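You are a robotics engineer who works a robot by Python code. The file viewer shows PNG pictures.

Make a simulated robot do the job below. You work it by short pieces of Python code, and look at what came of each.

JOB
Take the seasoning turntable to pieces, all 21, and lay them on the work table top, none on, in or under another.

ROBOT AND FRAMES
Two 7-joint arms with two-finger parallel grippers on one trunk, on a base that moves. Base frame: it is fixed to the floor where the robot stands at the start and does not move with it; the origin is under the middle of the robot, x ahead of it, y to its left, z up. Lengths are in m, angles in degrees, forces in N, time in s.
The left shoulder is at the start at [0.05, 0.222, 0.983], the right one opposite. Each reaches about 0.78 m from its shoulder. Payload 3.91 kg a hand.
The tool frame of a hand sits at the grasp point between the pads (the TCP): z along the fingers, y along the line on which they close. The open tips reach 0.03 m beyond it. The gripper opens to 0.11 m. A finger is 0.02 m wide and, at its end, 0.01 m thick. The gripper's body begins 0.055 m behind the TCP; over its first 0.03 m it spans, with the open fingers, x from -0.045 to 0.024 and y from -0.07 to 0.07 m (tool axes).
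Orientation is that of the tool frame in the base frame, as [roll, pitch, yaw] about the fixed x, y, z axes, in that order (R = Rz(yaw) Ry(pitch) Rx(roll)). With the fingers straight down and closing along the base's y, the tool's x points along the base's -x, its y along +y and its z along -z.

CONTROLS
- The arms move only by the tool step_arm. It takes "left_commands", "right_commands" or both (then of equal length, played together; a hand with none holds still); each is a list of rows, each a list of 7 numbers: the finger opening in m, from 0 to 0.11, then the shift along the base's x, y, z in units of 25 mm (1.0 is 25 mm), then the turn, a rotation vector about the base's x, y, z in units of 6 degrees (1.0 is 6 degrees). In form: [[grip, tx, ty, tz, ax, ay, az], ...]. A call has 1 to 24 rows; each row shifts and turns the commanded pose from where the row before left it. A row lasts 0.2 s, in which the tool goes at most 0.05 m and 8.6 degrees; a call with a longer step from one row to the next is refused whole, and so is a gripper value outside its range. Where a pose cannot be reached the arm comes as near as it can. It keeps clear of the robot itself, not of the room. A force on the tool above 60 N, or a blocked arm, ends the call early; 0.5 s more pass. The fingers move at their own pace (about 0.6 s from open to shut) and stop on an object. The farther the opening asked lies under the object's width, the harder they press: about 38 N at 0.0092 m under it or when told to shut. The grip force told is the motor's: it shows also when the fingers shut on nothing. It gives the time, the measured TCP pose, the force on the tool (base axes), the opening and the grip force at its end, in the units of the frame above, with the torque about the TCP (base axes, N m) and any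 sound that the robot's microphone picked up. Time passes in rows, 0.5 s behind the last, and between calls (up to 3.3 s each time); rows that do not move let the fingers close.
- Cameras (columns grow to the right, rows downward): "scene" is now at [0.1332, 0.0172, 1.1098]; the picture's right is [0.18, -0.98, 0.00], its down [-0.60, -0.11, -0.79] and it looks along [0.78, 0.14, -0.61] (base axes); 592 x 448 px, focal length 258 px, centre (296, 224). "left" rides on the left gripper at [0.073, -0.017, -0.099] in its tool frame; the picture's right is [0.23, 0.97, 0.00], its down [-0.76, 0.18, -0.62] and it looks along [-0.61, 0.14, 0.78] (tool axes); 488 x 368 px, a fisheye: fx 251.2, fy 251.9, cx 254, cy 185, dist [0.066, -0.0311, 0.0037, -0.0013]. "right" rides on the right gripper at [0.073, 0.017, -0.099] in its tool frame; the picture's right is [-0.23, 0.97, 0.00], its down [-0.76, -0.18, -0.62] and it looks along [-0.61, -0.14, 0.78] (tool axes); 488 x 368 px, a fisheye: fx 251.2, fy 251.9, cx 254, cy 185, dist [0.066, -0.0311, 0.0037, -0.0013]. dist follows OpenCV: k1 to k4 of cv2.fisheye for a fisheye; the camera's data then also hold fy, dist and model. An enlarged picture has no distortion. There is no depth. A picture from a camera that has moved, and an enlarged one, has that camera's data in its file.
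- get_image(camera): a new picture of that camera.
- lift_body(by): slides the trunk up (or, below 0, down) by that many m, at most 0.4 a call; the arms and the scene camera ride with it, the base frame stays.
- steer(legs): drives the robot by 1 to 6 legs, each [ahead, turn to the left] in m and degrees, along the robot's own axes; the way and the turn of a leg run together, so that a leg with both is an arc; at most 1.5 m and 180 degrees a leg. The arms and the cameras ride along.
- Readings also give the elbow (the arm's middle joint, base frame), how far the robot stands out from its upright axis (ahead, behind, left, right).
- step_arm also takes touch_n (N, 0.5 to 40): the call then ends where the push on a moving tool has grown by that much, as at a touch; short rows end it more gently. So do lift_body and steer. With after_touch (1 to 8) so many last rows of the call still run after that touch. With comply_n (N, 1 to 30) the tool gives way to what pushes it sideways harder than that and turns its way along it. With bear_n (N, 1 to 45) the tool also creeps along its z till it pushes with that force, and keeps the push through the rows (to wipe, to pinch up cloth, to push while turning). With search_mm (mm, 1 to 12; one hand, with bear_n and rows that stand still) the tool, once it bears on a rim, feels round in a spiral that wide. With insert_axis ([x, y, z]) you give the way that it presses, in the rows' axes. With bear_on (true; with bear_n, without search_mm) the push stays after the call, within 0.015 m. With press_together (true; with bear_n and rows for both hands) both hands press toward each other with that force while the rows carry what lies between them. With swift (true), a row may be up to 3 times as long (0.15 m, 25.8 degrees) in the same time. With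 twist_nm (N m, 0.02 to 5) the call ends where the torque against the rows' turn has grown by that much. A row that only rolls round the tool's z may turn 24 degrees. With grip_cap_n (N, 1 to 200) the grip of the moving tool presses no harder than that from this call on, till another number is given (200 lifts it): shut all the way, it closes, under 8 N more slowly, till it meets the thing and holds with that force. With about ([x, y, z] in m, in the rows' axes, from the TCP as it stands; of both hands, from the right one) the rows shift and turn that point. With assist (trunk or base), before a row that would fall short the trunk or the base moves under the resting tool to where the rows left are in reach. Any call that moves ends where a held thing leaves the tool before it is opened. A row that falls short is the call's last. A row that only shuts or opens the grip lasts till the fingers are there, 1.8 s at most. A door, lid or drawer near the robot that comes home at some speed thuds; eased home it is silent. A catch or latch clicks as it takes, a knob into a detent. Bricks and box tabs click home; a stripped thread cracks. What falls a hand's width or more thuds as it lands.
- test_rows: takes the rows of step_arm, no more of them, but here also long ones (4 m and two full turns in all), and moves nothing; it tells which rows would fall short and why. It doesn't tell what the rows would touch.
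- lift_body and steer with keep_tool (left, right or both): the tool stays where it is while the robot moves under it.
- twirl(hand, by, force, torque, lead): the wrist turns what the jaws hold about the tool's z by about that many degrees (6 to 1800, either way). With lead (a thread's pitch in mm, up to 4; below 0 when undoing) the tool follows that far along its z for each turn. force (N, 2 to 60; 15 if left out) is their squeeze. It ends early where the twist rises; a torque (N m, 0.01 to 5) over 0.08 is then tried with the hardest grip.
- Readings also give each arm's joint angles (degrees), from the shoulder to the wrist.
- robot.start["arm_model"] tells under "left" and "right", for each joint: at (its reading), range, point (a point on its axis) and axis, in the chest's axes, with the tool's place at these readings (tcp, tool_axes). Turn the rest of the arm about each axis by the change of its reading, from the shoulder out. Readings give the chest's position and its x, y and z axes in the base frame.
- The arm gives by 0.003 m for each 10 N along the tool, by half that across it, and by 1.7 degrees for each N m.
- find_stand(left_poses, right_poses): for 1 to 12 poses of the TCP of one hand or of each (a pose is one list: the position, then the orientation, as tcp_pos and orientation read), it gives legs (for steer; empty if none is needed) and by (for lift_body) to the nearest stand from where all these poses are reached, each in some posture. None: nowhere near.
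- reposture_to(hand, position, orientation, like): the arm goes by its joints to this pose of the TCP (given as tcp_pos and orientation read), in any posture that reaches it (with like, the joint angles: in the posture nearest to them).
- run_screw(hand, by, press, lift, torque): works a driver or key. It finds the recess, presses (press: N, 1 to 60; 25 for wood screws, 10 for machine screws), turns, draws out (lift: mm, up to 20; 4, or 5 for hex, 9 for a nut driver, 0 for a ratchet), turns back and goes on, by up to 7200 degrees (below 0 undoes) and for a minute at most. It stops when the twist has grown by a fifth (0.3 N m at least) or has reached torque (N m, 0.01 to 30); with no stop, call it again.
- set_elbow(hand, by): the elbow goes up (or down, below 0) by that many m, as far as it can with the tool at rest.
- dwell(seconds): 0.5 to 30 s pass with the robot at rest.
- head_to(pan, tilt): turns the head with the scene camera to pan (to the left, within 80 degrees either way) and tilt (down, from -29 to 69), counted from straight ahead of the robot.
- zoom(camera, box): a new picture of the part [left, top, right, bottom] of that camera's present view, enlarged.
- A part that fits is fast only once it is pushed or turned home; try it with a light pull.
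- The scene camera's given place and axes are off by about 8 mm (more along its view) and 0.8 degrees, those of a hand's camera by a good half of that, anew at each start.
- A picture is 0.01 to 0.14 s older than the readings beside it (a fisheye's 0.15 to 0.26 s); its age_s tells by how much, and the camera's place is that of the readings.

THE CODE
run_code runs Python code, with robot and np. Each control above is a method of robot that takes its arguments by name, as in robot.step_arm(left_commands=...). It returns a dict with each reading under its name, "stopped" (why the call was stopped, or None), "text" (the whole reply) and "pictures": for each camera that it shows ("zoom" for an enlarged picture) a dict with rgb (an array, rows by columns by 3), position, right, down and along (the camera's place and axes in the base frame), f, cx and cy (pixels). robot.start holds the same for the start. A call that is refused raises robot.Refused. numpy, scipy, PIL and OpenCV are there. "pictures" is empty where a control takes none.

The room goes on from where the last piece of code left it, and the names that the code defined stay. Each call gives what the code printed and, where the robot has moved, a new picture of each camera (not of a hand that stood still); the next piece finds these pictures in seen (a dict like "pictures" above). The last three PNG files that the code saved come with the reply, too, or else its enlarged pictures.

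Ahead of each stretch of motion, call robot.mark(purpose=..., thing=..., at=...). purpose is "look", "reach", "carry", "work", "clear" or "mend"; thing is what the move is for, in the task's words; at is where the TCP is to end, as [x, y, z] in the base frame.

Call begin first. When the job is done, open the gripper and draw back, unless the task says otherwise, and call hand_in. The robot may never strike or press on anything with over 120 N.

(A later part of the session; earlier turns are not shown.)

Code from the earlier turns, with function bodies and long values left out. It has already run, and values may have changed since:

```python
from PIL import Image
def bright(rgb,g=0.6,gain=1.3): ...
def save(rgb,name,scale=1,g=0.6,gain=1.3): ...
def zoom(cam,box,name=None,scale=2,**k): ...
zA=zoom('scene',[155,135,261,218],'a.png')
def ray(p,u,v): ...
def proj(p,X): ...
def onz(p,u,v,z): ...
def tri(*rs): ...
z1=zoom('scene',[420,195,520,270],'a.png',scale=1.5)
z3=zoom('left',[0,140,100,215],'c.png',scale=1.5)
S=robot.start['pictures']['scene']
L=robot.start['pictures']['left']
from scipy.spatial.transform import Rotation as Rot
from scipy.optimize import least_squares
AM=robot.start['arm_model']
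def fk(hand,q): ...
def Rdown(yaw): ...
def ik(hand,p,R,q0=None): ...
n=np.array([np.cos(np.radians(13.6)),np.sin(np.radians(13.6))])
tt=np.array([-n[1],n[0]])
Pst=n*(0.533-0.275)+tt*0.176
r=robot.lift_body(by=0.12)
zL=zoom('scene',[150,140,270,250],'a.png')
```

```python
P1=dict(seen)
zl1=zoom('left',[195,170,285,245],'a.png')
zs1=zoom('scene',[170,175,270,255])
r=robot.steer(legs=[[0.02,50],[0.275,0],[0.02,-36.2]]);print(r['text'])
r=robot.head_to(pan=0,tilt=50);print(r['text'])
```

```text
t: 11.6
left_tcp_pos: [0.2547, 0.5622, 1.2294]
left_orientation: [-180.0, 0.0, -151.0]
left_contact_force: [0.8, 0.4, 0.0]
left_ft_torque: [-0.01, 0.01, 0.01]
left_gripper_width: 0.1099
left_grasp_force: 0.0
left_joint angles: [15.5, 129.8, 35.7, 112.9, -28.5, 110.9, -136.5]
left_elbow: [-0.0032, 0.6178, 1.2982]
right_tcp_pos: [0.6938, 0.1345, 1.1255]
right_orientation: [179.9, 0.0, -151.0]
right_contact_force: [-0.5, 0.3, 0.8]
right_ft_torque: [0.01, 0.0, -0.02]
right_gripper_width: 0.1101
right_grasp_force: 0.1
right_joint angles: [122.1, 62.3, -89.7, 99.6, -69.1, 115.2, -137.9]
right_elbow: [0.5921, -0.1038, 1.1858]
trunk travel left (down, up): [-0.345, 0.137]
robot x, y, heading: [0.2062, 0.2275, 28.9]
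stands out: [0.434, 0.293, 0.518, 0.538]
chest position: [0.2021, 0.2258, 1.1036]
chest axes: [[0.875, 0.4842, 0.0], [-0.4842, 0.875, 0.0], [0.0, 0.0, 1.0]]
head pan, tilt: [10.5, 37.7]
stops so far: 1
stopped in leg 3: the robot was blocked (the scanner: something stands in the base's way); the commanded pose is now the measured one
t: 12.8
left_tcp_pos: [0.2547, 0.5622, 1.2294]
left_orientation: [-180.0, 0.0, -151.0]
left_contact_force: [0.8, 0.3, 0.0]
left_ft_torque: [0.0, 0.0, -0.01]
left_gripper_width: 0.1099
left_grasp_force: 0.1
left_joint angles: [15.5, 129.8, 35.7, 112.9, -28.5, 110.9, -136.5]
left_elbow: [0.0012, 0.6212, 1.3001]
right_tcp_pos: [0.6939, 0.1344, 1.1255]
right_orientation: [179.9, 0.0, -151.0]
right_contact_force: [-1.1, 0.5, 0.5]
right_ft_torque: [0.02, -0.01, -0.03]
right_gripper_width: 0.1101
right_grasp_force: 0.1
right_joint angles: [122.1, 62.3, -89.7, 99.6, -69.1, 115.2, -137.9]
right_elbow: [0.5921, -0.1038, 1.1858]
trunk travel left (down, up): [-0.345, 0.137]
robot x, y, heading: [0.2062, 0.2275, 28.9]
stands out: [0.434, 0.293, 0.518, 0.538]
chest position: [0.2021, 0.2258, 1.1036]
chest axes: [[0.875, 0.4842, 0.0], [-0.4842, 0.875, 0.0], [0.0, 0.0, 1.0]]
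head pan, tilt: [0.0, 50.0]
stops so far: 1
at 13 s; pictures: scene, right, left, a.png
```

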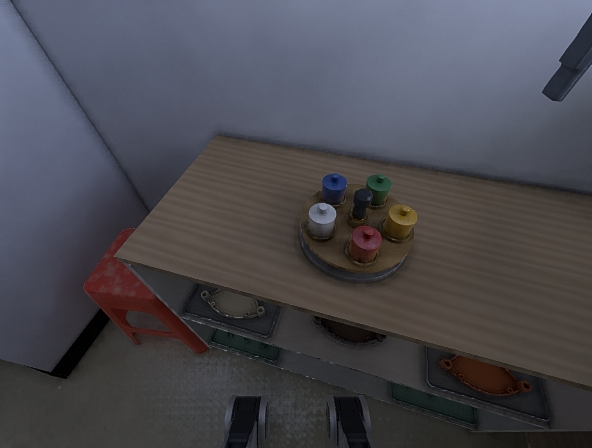

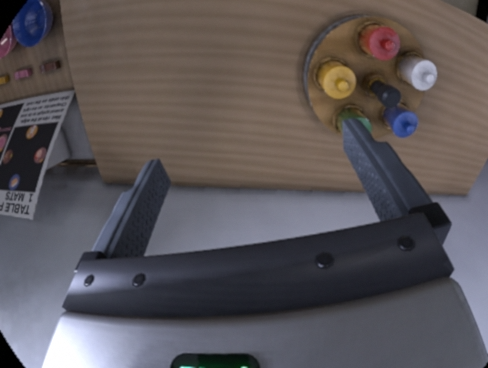

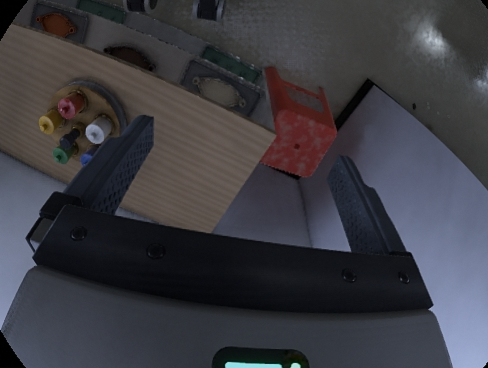

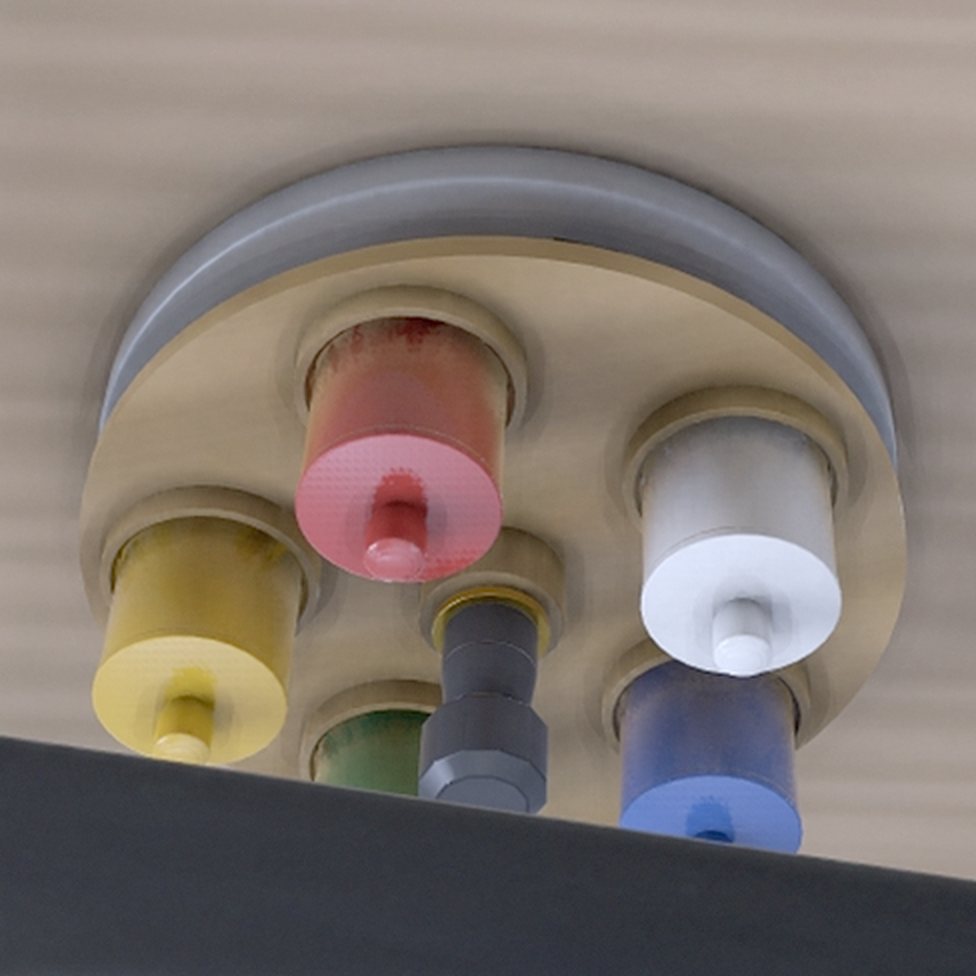

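```python
P2=dict(seen)
zs2=zoom('scene',[280,165,440,290],'a.png')
zr2=zoom('right',[295,5,445,155],'b.png')
zl2=zoom('left',[25,65,135,175],'c.png')
r=robot.steer(legs=[[0,-15.3]]);print(r['text'])
```

```text
t: 14.1
left_tcp_pos: [0.3414, 0.5381, 1.2284]
left_orientation: [-180.0, 0.0, -166.1]
left_contact_force: [-0.5, -0.1, -0.2]
left_ft_torque: [-0.01, -0.02, 0.01]
left_gripper_width: 0.1099
left_grasp_force: 0.0
left_joint angles: [15.4, 129.8, 35.7, 112.9, -28.6, 111.0, -136.5]
left_elbow: [0.109, 0.6595, 1.298]
right_tcp_pos: [0.6527, 0.0104, 1.1253]
right_orientation: [-180.0, 0.0, -166.2]
right_contact_force: [-0.8, 0.1, 0.6]
right_ft_torque: [-0.03, 0.02, -0.03]
right_gripper_width: 0.1101
right_grasp_force: 0.1
right_joint angles: [122.0, 62.2, -89.6, 99.7, -69.1, 115.2, -137.8]
right_elbow: [0.4973, -0.1925, 1.1856]
trunk travel left (down, up): [-0.345, 0.137]
robot x, y, heading: [0.2019, 0.2245, 13.8]
stands out: [0.434, 0.293, 0.519, 0.538]
chest position: [0.202, 0.2261, 1.1036]
chest axes: [[0.9709, 0.2395, 0.0], [-0.2395, 0.9709, -0.0003], [-0.0001, 0.0003, 1.0]]
head pan, tilt: [0.0, 50.0]
stops so far: 1
at 14 s; pictures: scene, right, left, a.png, b.png, c.png
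```

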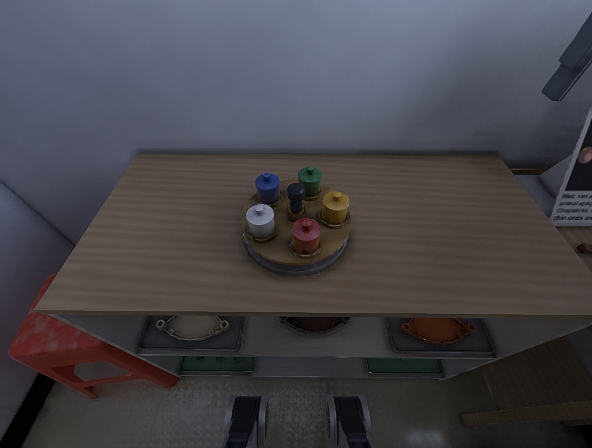

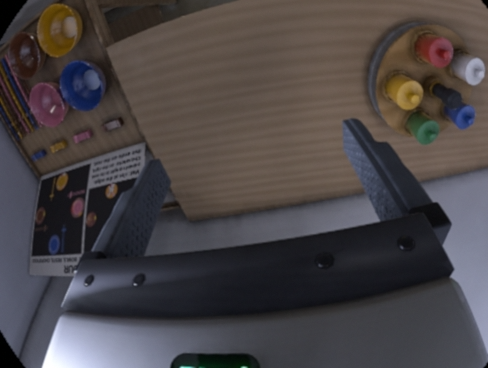

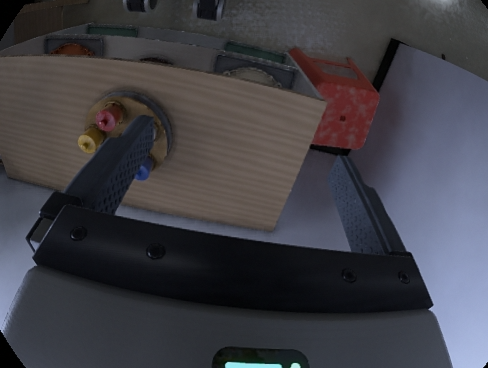

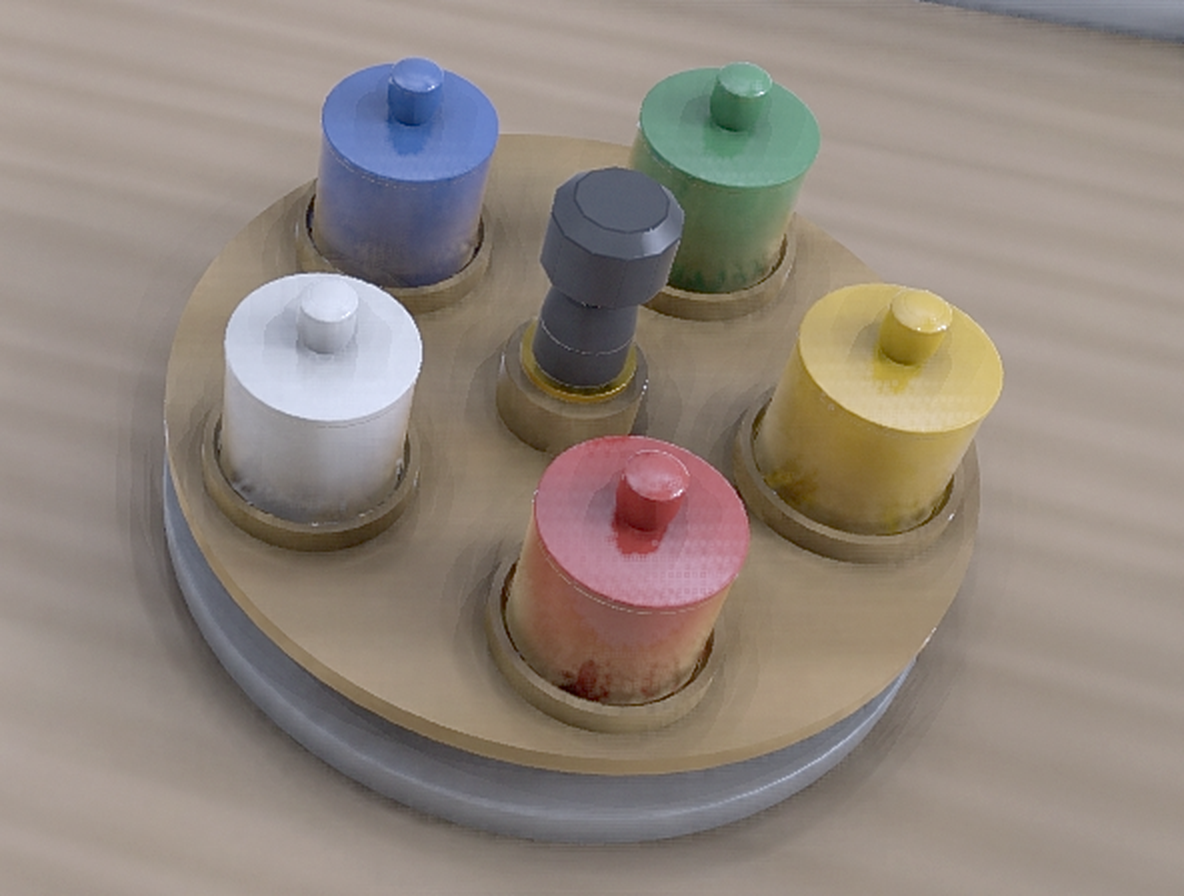

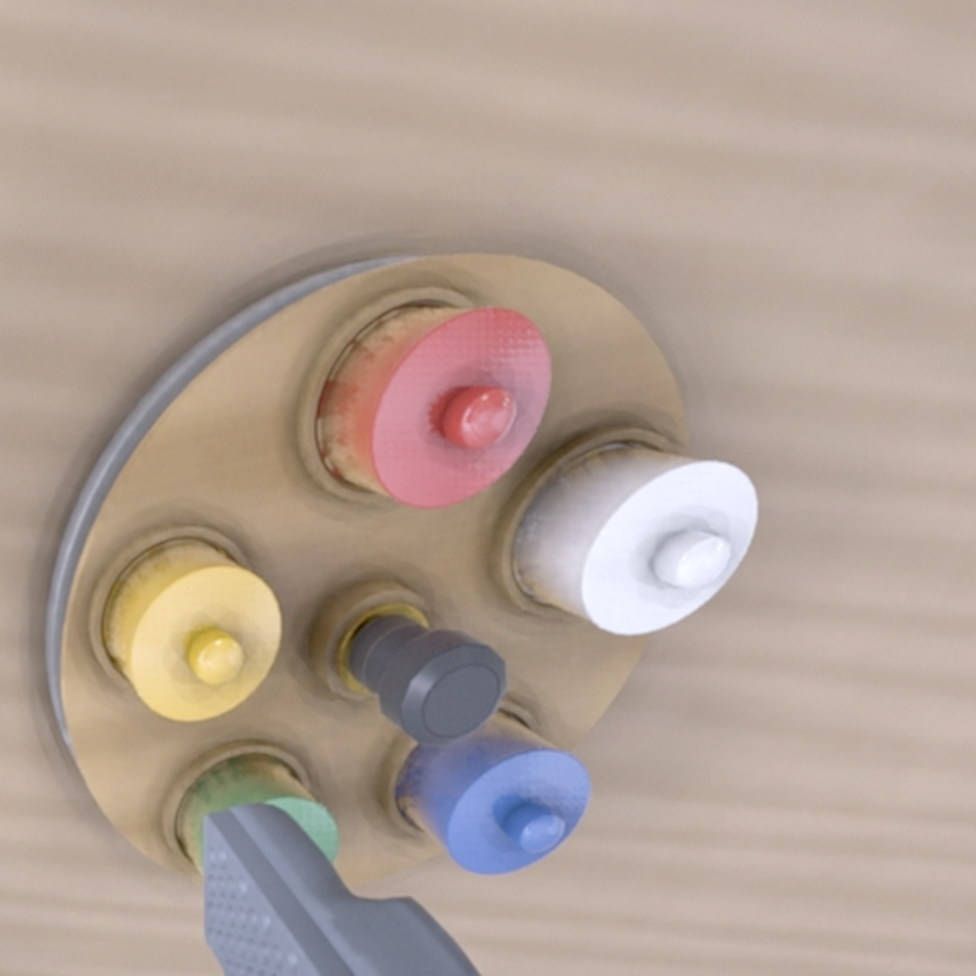

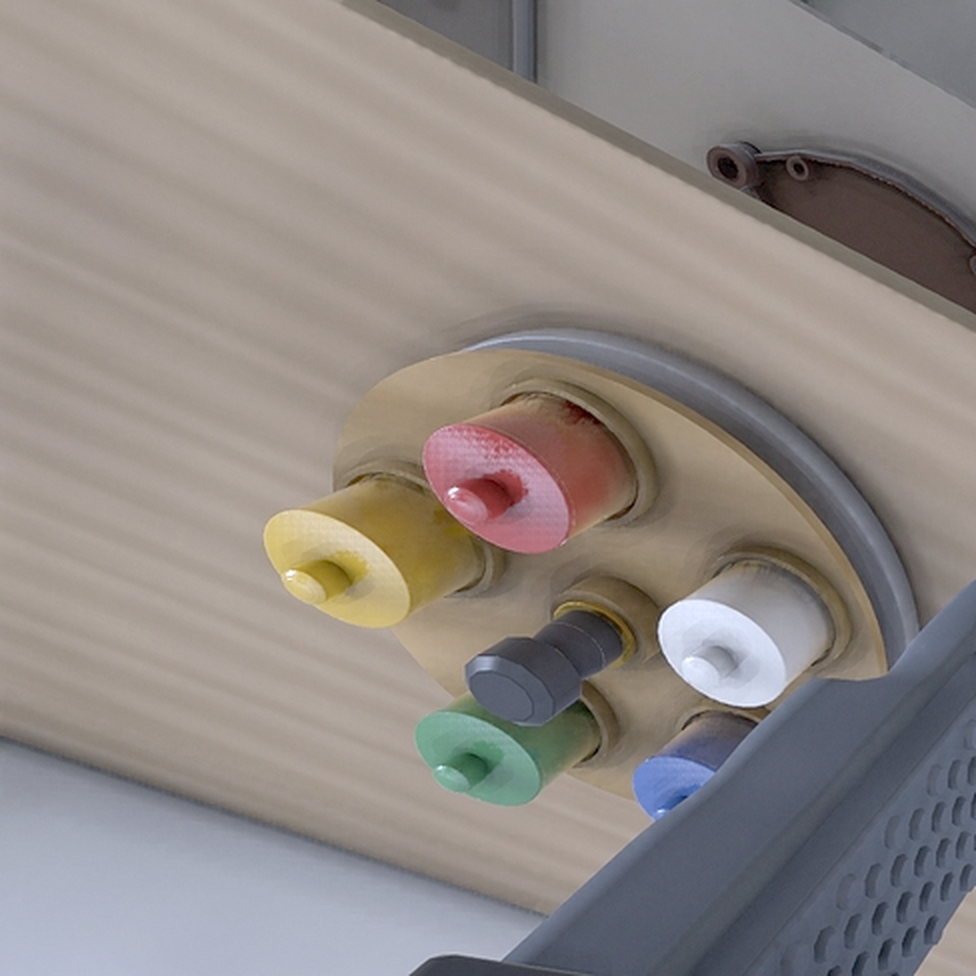

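```python
P3=dict(seen)
zs3=zoom('scene',[226,163,366,279],'a.png')
zr3=zoom('right',[360,15,488,150],'b.png')
zl3=zoom('left',[70,80,180,190],'c.png')
```

```text
at 14 s; pictures: a.png, b.png, c.png
```

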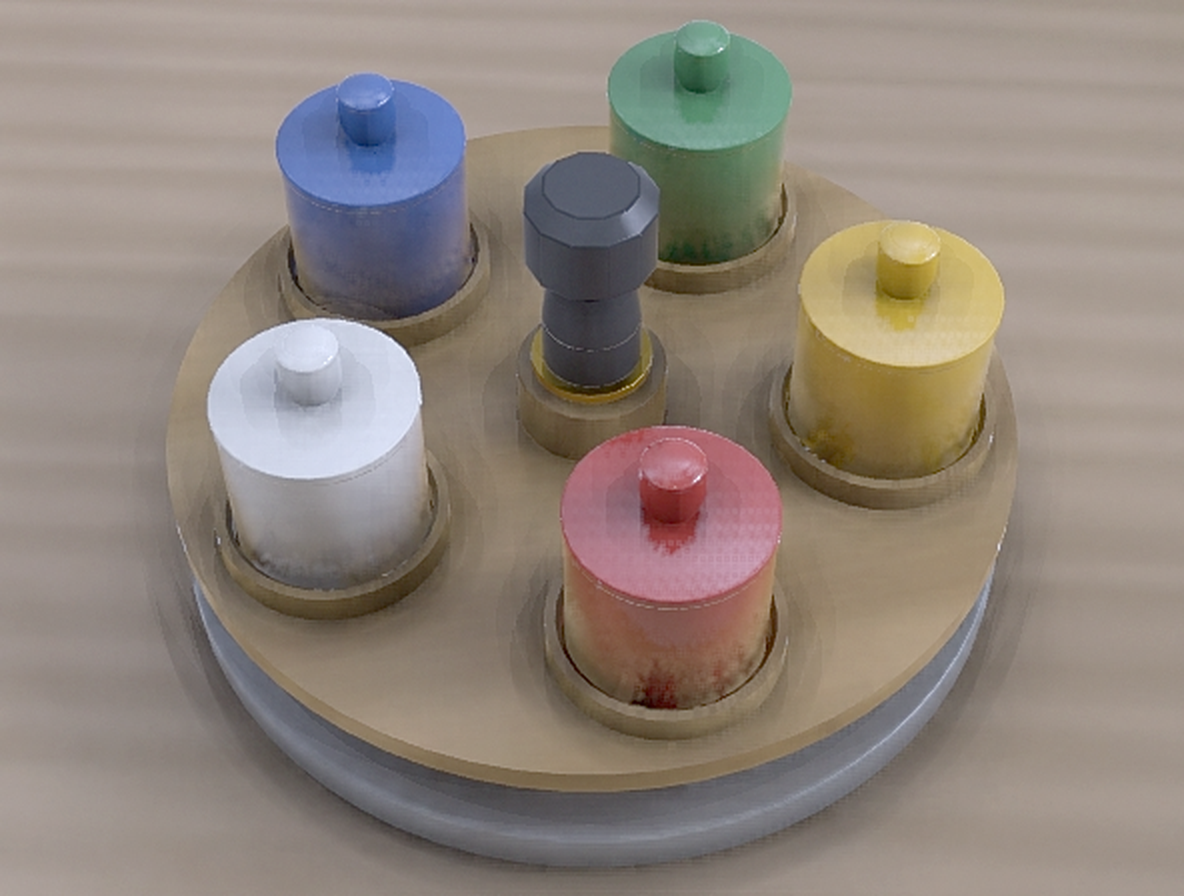

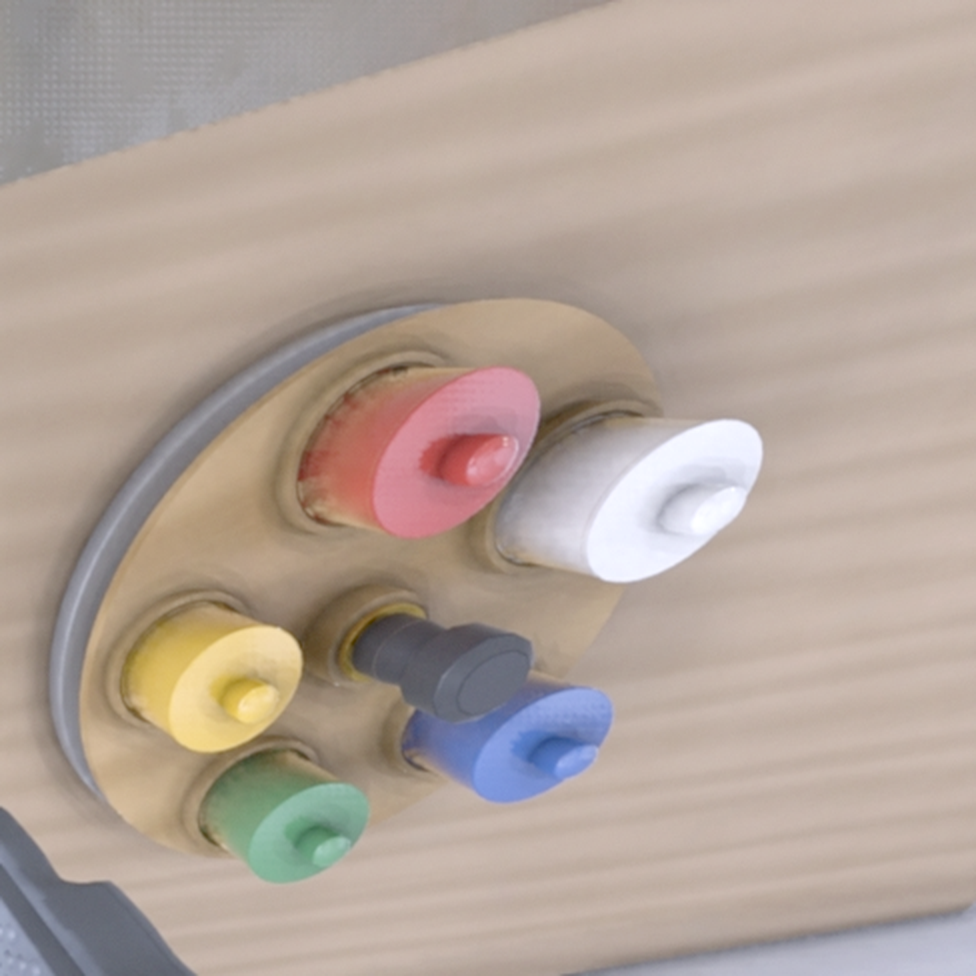

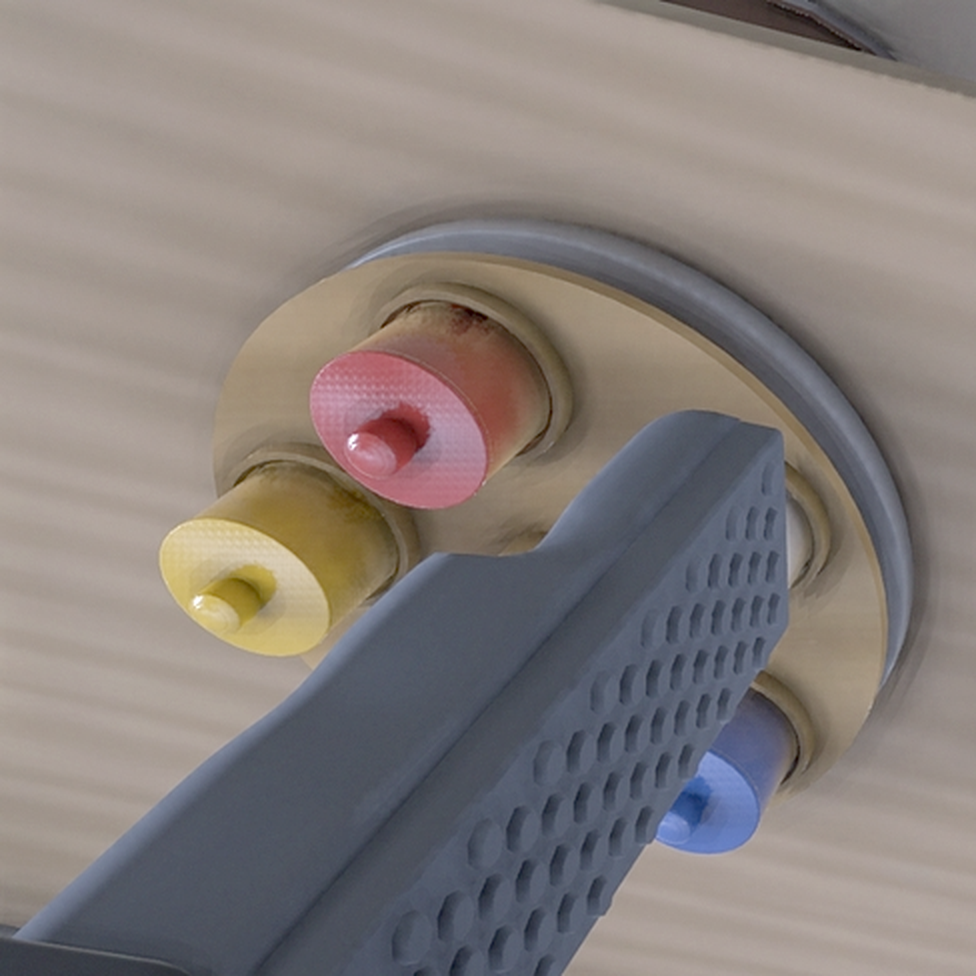

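```python
OBS=[]
def add(cam,p,s,**pts):
    for k,uv in pts.items(): OBS.append((cam,p,k,np.array(uv,float)/s-0.5+0.5/s*0))
add('scene',zs3,2,blue=(365,92),green=(702,38),yellow=(909,241),red=(673,462),white=(307,346),black=(591,186))
add('scene',zs2,2,blue=(416,74),green=(743,79),yellow=(920,312),red=(655,474),white=(329,297),black=(621,199))
add('right',zr2,2,red=(492,415),white=(706,559),yellow=(219,658),blue=(541,833),black=(460,702))
add('left',zl2,2,red=(465,505),yellow=(302,587),white=(698,670),green=(450,779),black=(500,695))
add('right',zr3,2,red=(494,459),white=(721,509),yellow=(257,704),blue=(577,761),green=(332,850),black=(492,677))
add('left',zl3,2,red=(372,457),yellow=(215,614))
add('left',zl1,2,red=(394,560),white=(743,654),yellow=(182,750))
add('scene',zA,2,blue=(324,69),green=(729,27),yellow=(890,149),red=(542,297),white=(162,233),black=(522,90))
add('scene',zL,2,blue=(470,356),green=(742,318),yellow=(855,432),red=(630,563),white=(372,505),black=(609,393))
add('scene',z1,1.5,FR=(443,311));add('left',z3,1.5,FR=(352,393))
CAL={c:np.zeros(6) for c in ['scene','left','right']}
def corr(cam,p,c=None):
    c=CAL[cam] if c is None else c
    M=np.stack([p['right'],p['down'],p['along']],1)
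    M2=M@Rot.from_rotvec(c[3:]).as_matrix()
    q=dict(p);q['position']=p['position']+M@c[:3];q['right'],q['down'],q['along']=M2.T
    return q
def BA(OBS,fixed={},extra=None,sig=0.0015):
    names=sorted(set(o[2] for o in OBS if o[2] not in fixed))
    X0=[tri(*[ray(o[1],*o[3]) for o in OBS if o[2]==k])[0] for k in names]
    cams=['scene','left','right']
    pri=np.array([[.005,.005,.008]+[np.radians(.6)]*3]+[[.003,.003,.004]+[np.radians(.35)]*3]*2).ravel()
    def f(x):
        C={c:x[6*i:6*i+6] for i,c in enumerate(cams)};X=dict(zip(names,x[18:].reshape(-1,3)));X.update(fixed)
        res=[]
        for cam,p,k,uv in OBS:
            o,d=ray(corr(cam,p,C[cam]),*uv);v=X[k]-o;e=v-d*(v@d)
            res+=list(e/(sig*np.linalg.norm(v)+0.0002))
        if extra: res+=list(extra(X,C))
        return np.r_[res,x[:18]/pri]
    s=least_squares(f,np.r_[np.zeros(18),np.ravel(X0)],x_scale=0.01)
    cov=np.linalg.inv(s.jac.T@s.jac);sd=np.sqrt(np.diag(cov))
    return {c:s.x[6*i:6*i+6] for i,c in enumerate(cams)},dict(zip(names,s.x[18:].reshape(-1,3))),s,dict(zip(names,sd[18:].reshape(-1,3)))
cols=['red','white','blue','green','yellow']
C,XP,s,sd=BA(OBS,extra=lambda X,C:[(X[k][2]-X['red'][2])/0.0004 for k in cols[1:]])
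np.set_printoptions(precision=4,suppress=True,linewidth=150)
for c in C: print(c,C[c][:3]*1000,np.degrees(C[c][3:]))
for k in XP: print(k,XP[k],sd[k])
print(np.sqrt(np.mean(s.fun**2)),np.abs(s.fun).max())
print([round(np.linalg.norm(XP[k][:2]-XP['black'][:2]),4) for k in cols])
from PIL import ImageDraw
def pose(r,h): return np.array(r[h+'_tcp_pos']),Rot.from_euler('xyz',r[h+'_orientation'],degrees=True).as_matrix()
def overlay(p,polys,name,scale=2,**k):
    im=Image.fromarray(bright(p['rgb'],**k)).resize((p['rgb'].shape[1]*scale,p['rgb'].shape[0]*scale),Image.LANCZOS);d=ImageDraw.Draw(im)
    for P in polys:
        uv=(proj(p,P)+0.5)*scale
        if len(uv)==1: u,v=uv[0];d.line([u-6,v,u+6,v],fill=(255,0,255));d.line([u,v-6,u,v+6],fill=(255,0,255))
        else: d.line([tuple(a) for a in uv],fill=(255,0,255))
    im.save(name)
ZF={}
for h,nm in [('left','a.png'),('right','b.png')]:
    p=zoom(h,[100,70,400,260]);ZF[h]=p;T,R=pose(r,h)
    overlay(corr(h,p,C[h]),[np.array([[-.01,s_*.055,0],[-.01,s_*.055,.03],[.01,s_*.055,.03],[.01,s_*.055,0]])@R.T+T for s_ in (1,-1)],nm,3)
```

```text
scene [ 1.1964 -3.5873 -6.9769] [-0.8099 -0.032   0.0143]
left [ 0.3599  0.9759 -0.3788] [-0.3215  0.4465  0.0044]
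right [2.7464 0.5256 4.2619] [-0.2697 -0.168  -0.1572]
FR [ 0.6286 -0.2802  0.7537] [0.0073 0.0059 0.0058]
black [0.6691 0.34   0.8888] [0.002  0.0018 0.0029]
blue [0.704  0.4098 0.8755] [0.0021 0.0019 0.0028]
green [0.7461 0.3287 0.8758] [0.0022 0.002  0.0028]
red [0.6002 0.3048 0.8756] [0.0018 0.0017 0.0028]
white [0.6137 0.3949 0.8756] [0.0018 0.0017 0.0028]
yellow [0.6819 0.2635 0.8756] [0.002  0.0018 0.0028]
0.5067171203815695 1.6650878898165722
[np.float64(0.0774), np.float64(0.078), np.float64(0.0781), np.float64(0.0778), np.float64(0.0776)]
at 14 s; pictures: a.png, b.png
```

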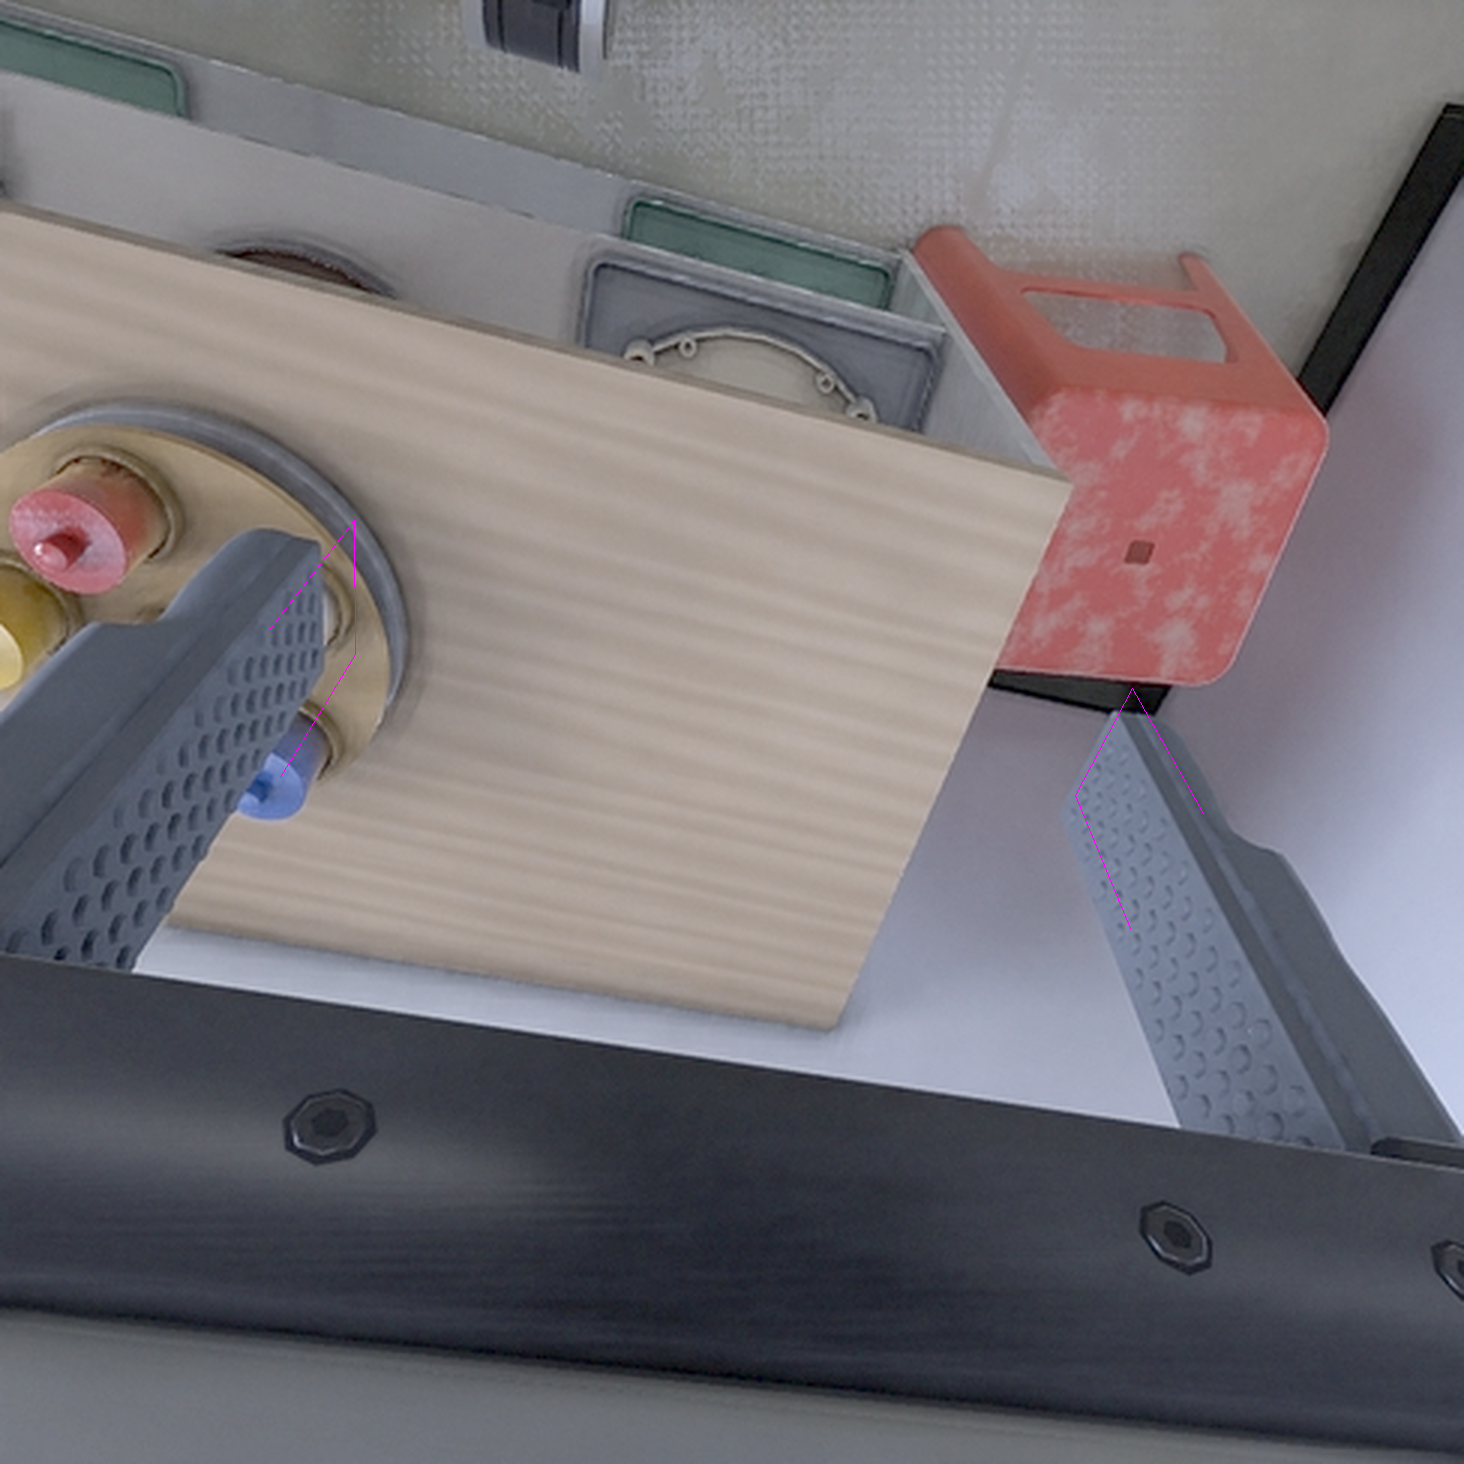

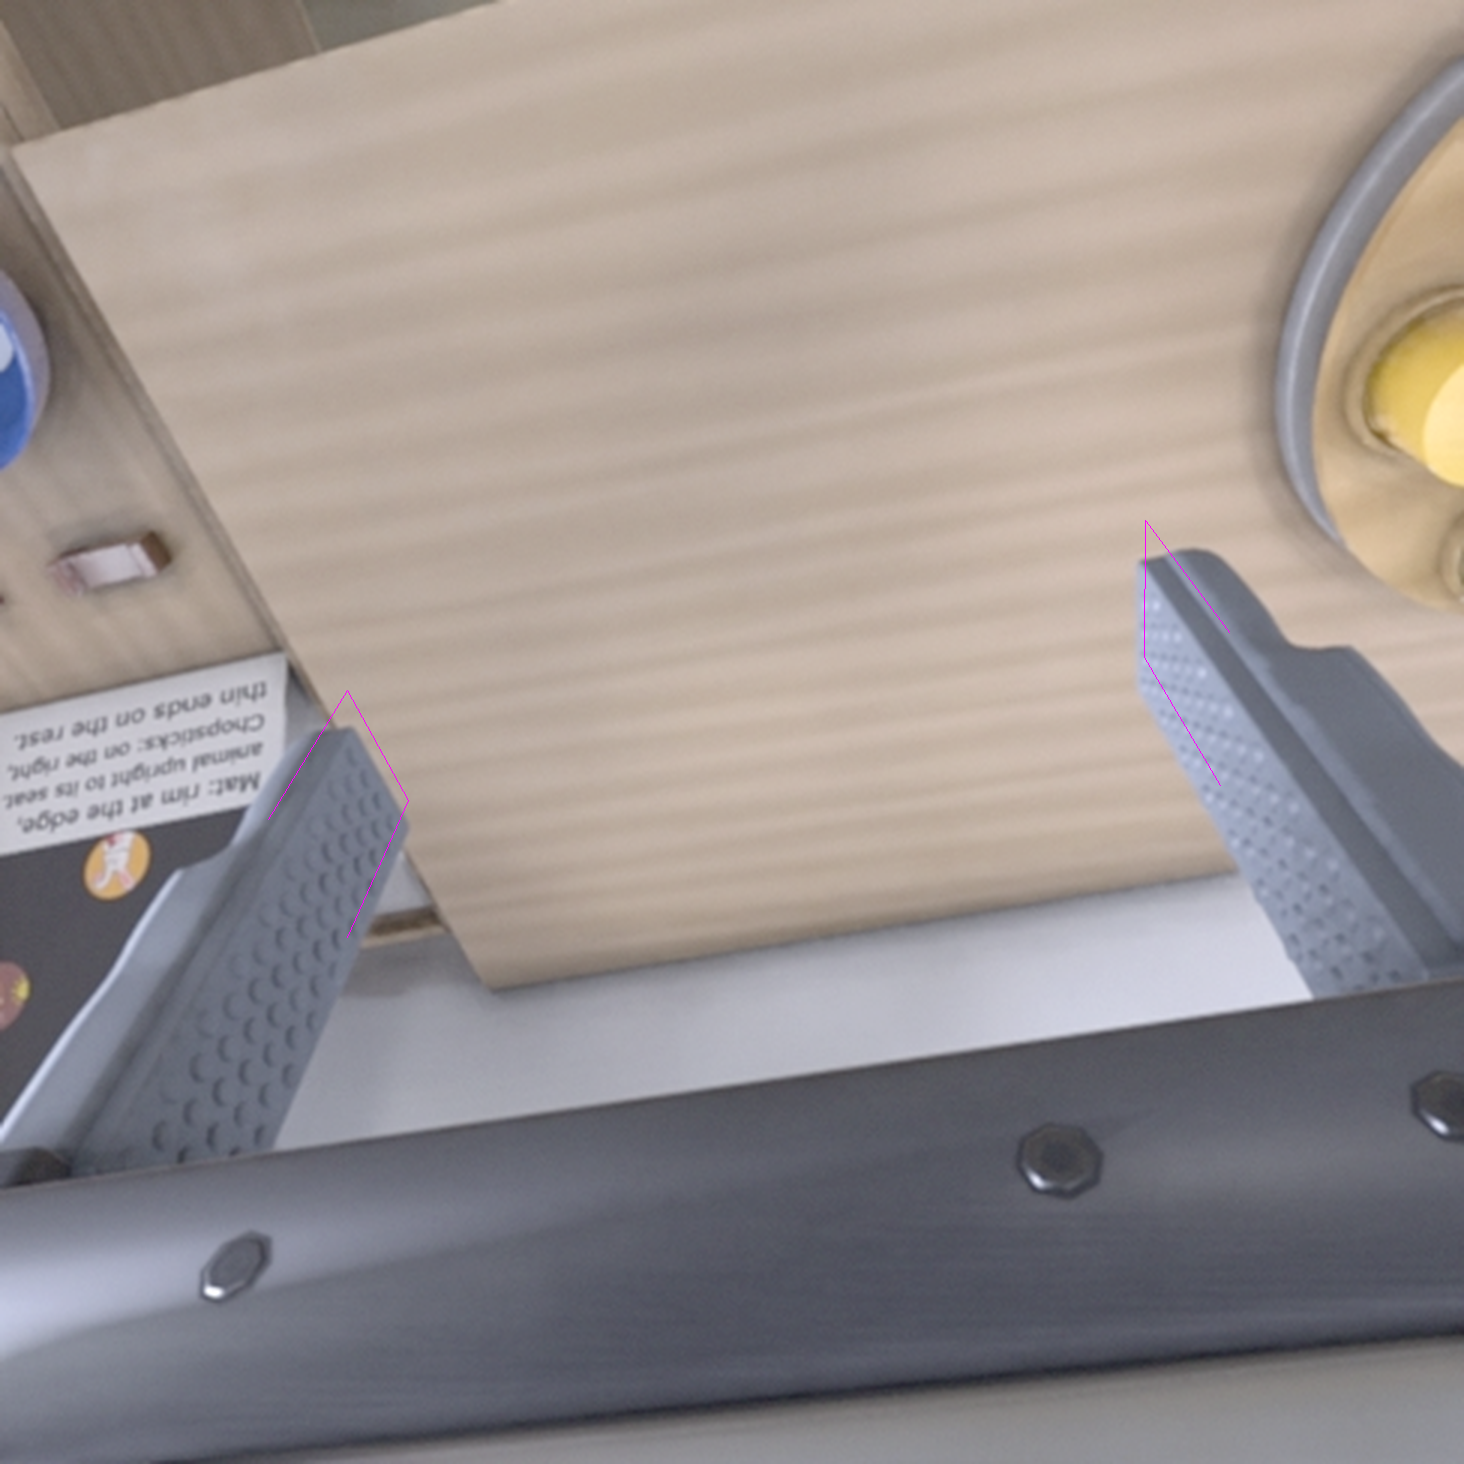

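```python
zc1=zoom('scene',[10,270,110,345],'a.png',scale=1.5)
zc2=zoom('scene',[100,120,200,195],'b.png',scale=1.5)
zc3=zoom('scene',[450,120,550,195],'c.png',scale=1.5)
r0=r
```

```text
at 14 s; pictures: a.png, b.png, c.png
```

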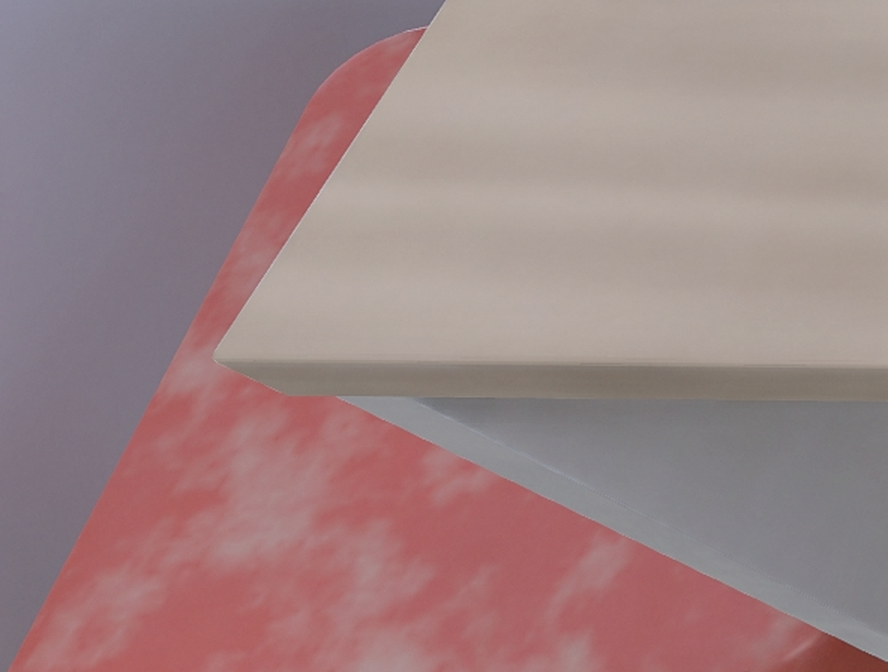

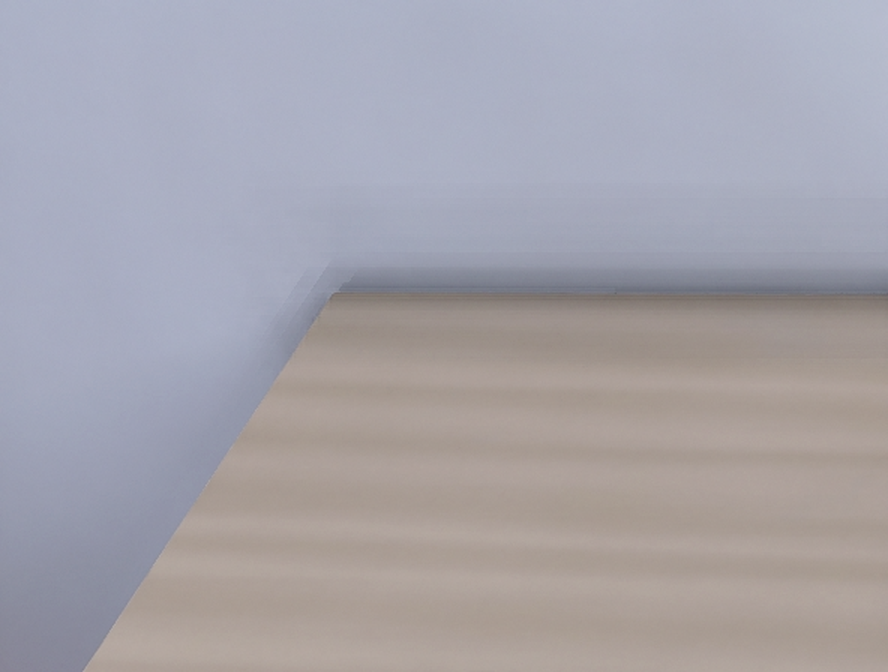

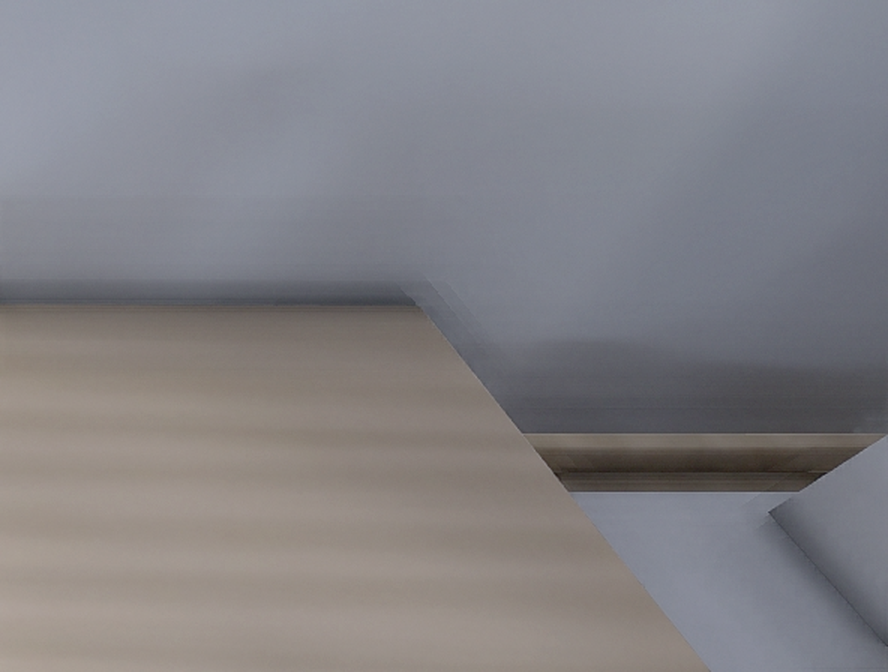

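```python
add('scene',zc1,1.5,FL=(212,358));add('scene',zc2,1.5,BL=(333,293));add('scene',zc3,1.5,BR=(422,306))
add('left',ZF['left'],3,FL=(1072,484),BL=(835,1030));add('right',ZF['right'],3,FR=(11,149),BR=(494,992))
add('right',robot.start['pictures']['right'],1,FR=(305.5,189.5)) if False else None
TIPS={'left':[((.01,-.055),(320,542)),((-.01,-.055),(323,675)),((.01,.055),(1114,711)),((-.01,.055),(1060,815))],
      'right':[((.01,-.055),(352,727)),((-.01,-.055),(408,828)),((.01,.055),(1138,562)),((-.01,.055),(1138,688))]}
def mkextra(ztip,xo=0):
  def extra(X,C):
    res=[(X[k][2]-X['red'][2])/0.0004 for k in cols[1:]]+[(X[k][2]-X['FL'][2])/0.0005 for k in ['FR','BL','BR']]
    if ztip:
      for h in TIPS:
        T,R=pose(r0,h);p=corr(h,ZF[h],C[h])
        for (x,y),uv in TIPS[h]:
            o,d=ray(p,uv[0]/3-.5,uv[1]/3-.5);v=R@np.array([x*0.95+xo,y,ztip])+T-o;res+=list((v-d*(v@d))/0.0007)
    return res
  return extra
for ztip,xo in [(None,0),(0.03,0),(0.027,0),(0.024,0),(0.03,-0.002)]:
    C,XP,s,sd=BA(OBS,extra=mkextra(ztip,xo))
    print('ztip',ztip,xo,'cost',round(s.cost*2,1))
    for c in C: print('  ',c,np.round(C[c][:3]*1000,1),np.round(np.degrees(C[c][3:]),2))
    for k in ['black','red','FL']: print('  ',k,XP[k],sd[k])
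```

```text
ztip None 0 cost 56.6
   scene [ 4.6 -2.1 -5.3] [-0.77 -0.35  0.02]
   left [ 0.  -0.2  0.5] [-0.31  0.39  0.08]
   right [3.1 0.1 2.1] [-0.1  -0.47 -0.08]
   black [0.6679 0.3391 0.8883] [0.0018 0.0018 0.0026]
   red [0.5989 0.304  0.8752] [0.0016 0.0016 0.0025]
   FL [0.3762 0.7568 0.7578] [0.0015 0.0022 0.0028]
ztip 0.03 0 cost 67.3
   scene [ 3.5  0.3 -4.4] [-0.79 -0.35  0.02]
   left [ 4.5 -2.3  2.6] [-0.27  0.14  0.05]
   right [ 3.9 -3.6  2.8] [-0.16 -0.46 -0.03]
   black [0.6657 0.3395 0.8862] [0.0011 0.0011 0.0013]
   red [0.5969 0.3046 0.873 ] [0.001  0.0009 0.0011]
   FL [0.3745 0.7572 0.7562] [0.0012 0.0018 0.0019]
ztip 0.027 0 cost 65.3
   scene [ 3.4 -1.1 -6.1] [-0.73 -0.34  0.03]
   left [ 4.4 -0.5  0.5] [-0.29  0.14  0.06]
   right [ 4.  -1.9  0.6] [-0.2  -0.48 -0.04]
   black [0.666  0.3396 0.8889] [0.0011 0.0011 0.0013]
   red [0.5971 0.3047 0.8757] [0.001  0.0009 0.0011]
   FL [0.3749 0.7575 0.7585] [0.0012 0.0018 0.0019]
ztip 0.024 0 cost 66.7
   scene [ 3.3 -2.5 -7.9] [-0.67 -0.33  0.04]
   left [ 4.4  1.3 -1.6] [-0.3   0.14  0.07]
   right [ 4.  -0.1 -1.6] [-0.24 -0.49 -0.04]
   black [0.6662 0.3397 0.8915] [0.0011 0.0011 0.0013]
   red [0.5973 0.3047 0.8783] [0.001  0.0009 0.0011]
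   FL [0.3753 0.7578 0.7609] [0.0012 0.0018 0.0019]
ztip 0.03 -0.002 cost 62.9
   scene [ 3.1 -0.9 -3.6] [-0.84 -0.35 -0.02]
   left [ 3.9 -0.5  3.4] [-0.19  0.2   0.05]
   right [ 4.3 -2.   4. ] [-0.1  -0.43 -0.09]
   black [0.6671 0.3404 0.8858] [0.0011 0.0011 0.0013]
   red [0.5982 0.3054 0.8726] [0.001  0.0009 0.0011]
   FL [0.3754 0.758  0.7557] [0.0012 0.0018 0.0019]
at 14 s; pictures: none, as the robot has not moved
```

```python
C,XP,s,sd=BA(OBS,extra=mkextra(0.028,-0.001));CAL.update(C)
HEAD=13.8;O=np.array([0.202,0.2255,0]);RW=Rot.from_euler('z',HEAD,degrees=True).as_matrix()
def W(X): return (np.array(X)-O)@RW
def B(X): return np.array(X,float)@RW.T+O
for k in XP: print(k,W(XP[k]))
def circ(c,rad,z,n=73):
    a=np.linspace(0,2*np.pi,n);return np.stack([c[0]+rad*np.cos(a),c[1]+rad*np.sin(a),np.full(n,z)],1)
def fitcirc(obs,c=None,z=None,x0=None):
    # obs: (cam,pic,scale,[(u,v)..]); returns cx,cy,r,z (base frame)
    rs=[ray(corr(cam,p),u/s_-.5,v/s_-.5) for cam,p,s_,uvs in obs for u,v in uvs]
    def full(x):
        x=x.copy()
        if c is not None: x[:2]=c[:2]
        if z is not None: x[3]=z
        return x
    def f(x):
        y=full(x);return np.r_[[np.linalg.norm((o+d*(y[3]-o[2])/d[2])[:2]-y[:2])-y[2] for o,d in rs],(x-y)*1e-3]
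    s_=least_squares(f,np.array(x0 if x0 is not None else [c[0],c[1],.03,.82]),x_scale=.01);return full(s_.x),round(float(np.abs(s_.fun[:len(rs)]).max()),4)
cc=XP['black']
print('red lid',fitcirc([('scene',zs3,2,[(560,512),(782,512),(672,601),(672,426)]),('left',zl3,2,[(311,400),(487,462),(360,351),(435,508)]),('right',zr3,2,[(372,490),(540,410),(500,367),(415,537)])],x0=[*XP['red'][:2],.027,.856]))
print('red jar foot ring top',fitcirc([('scene',zs3,2,[(545,620),(788,622),(667,718)])],c=XP['red']))
print('red ring bottom',fitcirc([('scene',zs3,2,[(667,739),(546,640),(787,640)])],c=XP['red']))
print('plate top',fitcirc([('scene',zs3,2,[(167,450),(1017,450),(595,776),(560,126),(300,663),(900,651)]),('right',zr3,2,[(80,700),(520,298),(660,400),(180,850)]),('left',zl3,2,[(213,440),(887,660),(600,283)])],x0=[*cc[:2],.115,.80]))
print('base bottom',fitcirc([('scene',zs3,2,[(595,867),(300,752),(900,745)]),('scene',zA,2,[(520,883),(300,848),(900,775)]),('left',zl1,2,[(500,146),(250,208),(750,228)])],x0=[*cc[:2],.115,.76]))
print('hub top',fitcirc([('scene',zs3,2,[(518,370),(667,370),(592,421)])],c=cc))
print('hub bottom',fitcirc([('scene',zs3,2,[(519,402),(665,402),(575,457)])],c=cc))
print('washer',fitcirc([('scene',zs3,2,[(532,356),(652,356),(592,399)])],c=cc))
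print('knob head top',fitcirc([('scene',zs3,2,[(524,205),(660,205),(590,247)])],c=cc))
print('knob head bot',fitcirc([('scene',zs3,2,[(526,252),(658,252),(590,301)])],c=cc))
print('lid knob',fitcirc([('scene',zs3,2,[(639,464),(707,464),(673,491)])],c=XP['red']))
zh=zoom('scene',[270,175,322,232],'a.png')
```

```text
BL [0.7684 0.4735 0.7574]
BR [ 0.762  -0.5854  0.7575]
FL [0.2952 0.4756 0.7575]
FR [ 0.2865 -0.5832  0.7576]
black [0.4785 0.0004 0.8877]
blue [0.5292 0.0598 0.8744]
green [ 0.5505 -0.0287  0.8747]
red [ 0.4033 -0.0172  0.8746]
white [0.4379 0.0668 0.8746]
yellow [ 0.4726 -0.0767  0.8745]
red lid (array([0.5983, 0.3061, 0.0254, 0.8561]), 0.0019)
red jar foot ring top (array([0.5977, 0.305 , 0.0297, 0.8157]), 0.0009)
red ring bottom (array([0.5977, 0.305 , 0.0299, 0.8067]), 0.0012)
plate top (array([0.6688, 0.3422, 0.1154, 0.8035]), 0.0056)
base bottom (array([0.6512, 0.336 , 0.1024, 0.7644]), 0.002)
hub top (array([0.6666, 0.34  , 0.0198, 0.8236]), 0.0001)
hub bottom (array([0.6666, 0.34  , 0.0198, 0.8083]), 0.0001)
washer (array([0.6666, 0.34  , 0.0158, 0.8277]), 0.0)
knob head top (array([0.6666, 0.34  , 0.0166, 0.883 ]), 0.0003)
knob head bot (array([0.6666, 0.34  , 0.0458, 0.816 ]), 0.0151)
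lid knob (array([0.5977, 0.305 , 0.0076, 0.8734]), 0.001)
at 14 s; pictures: a.png
```

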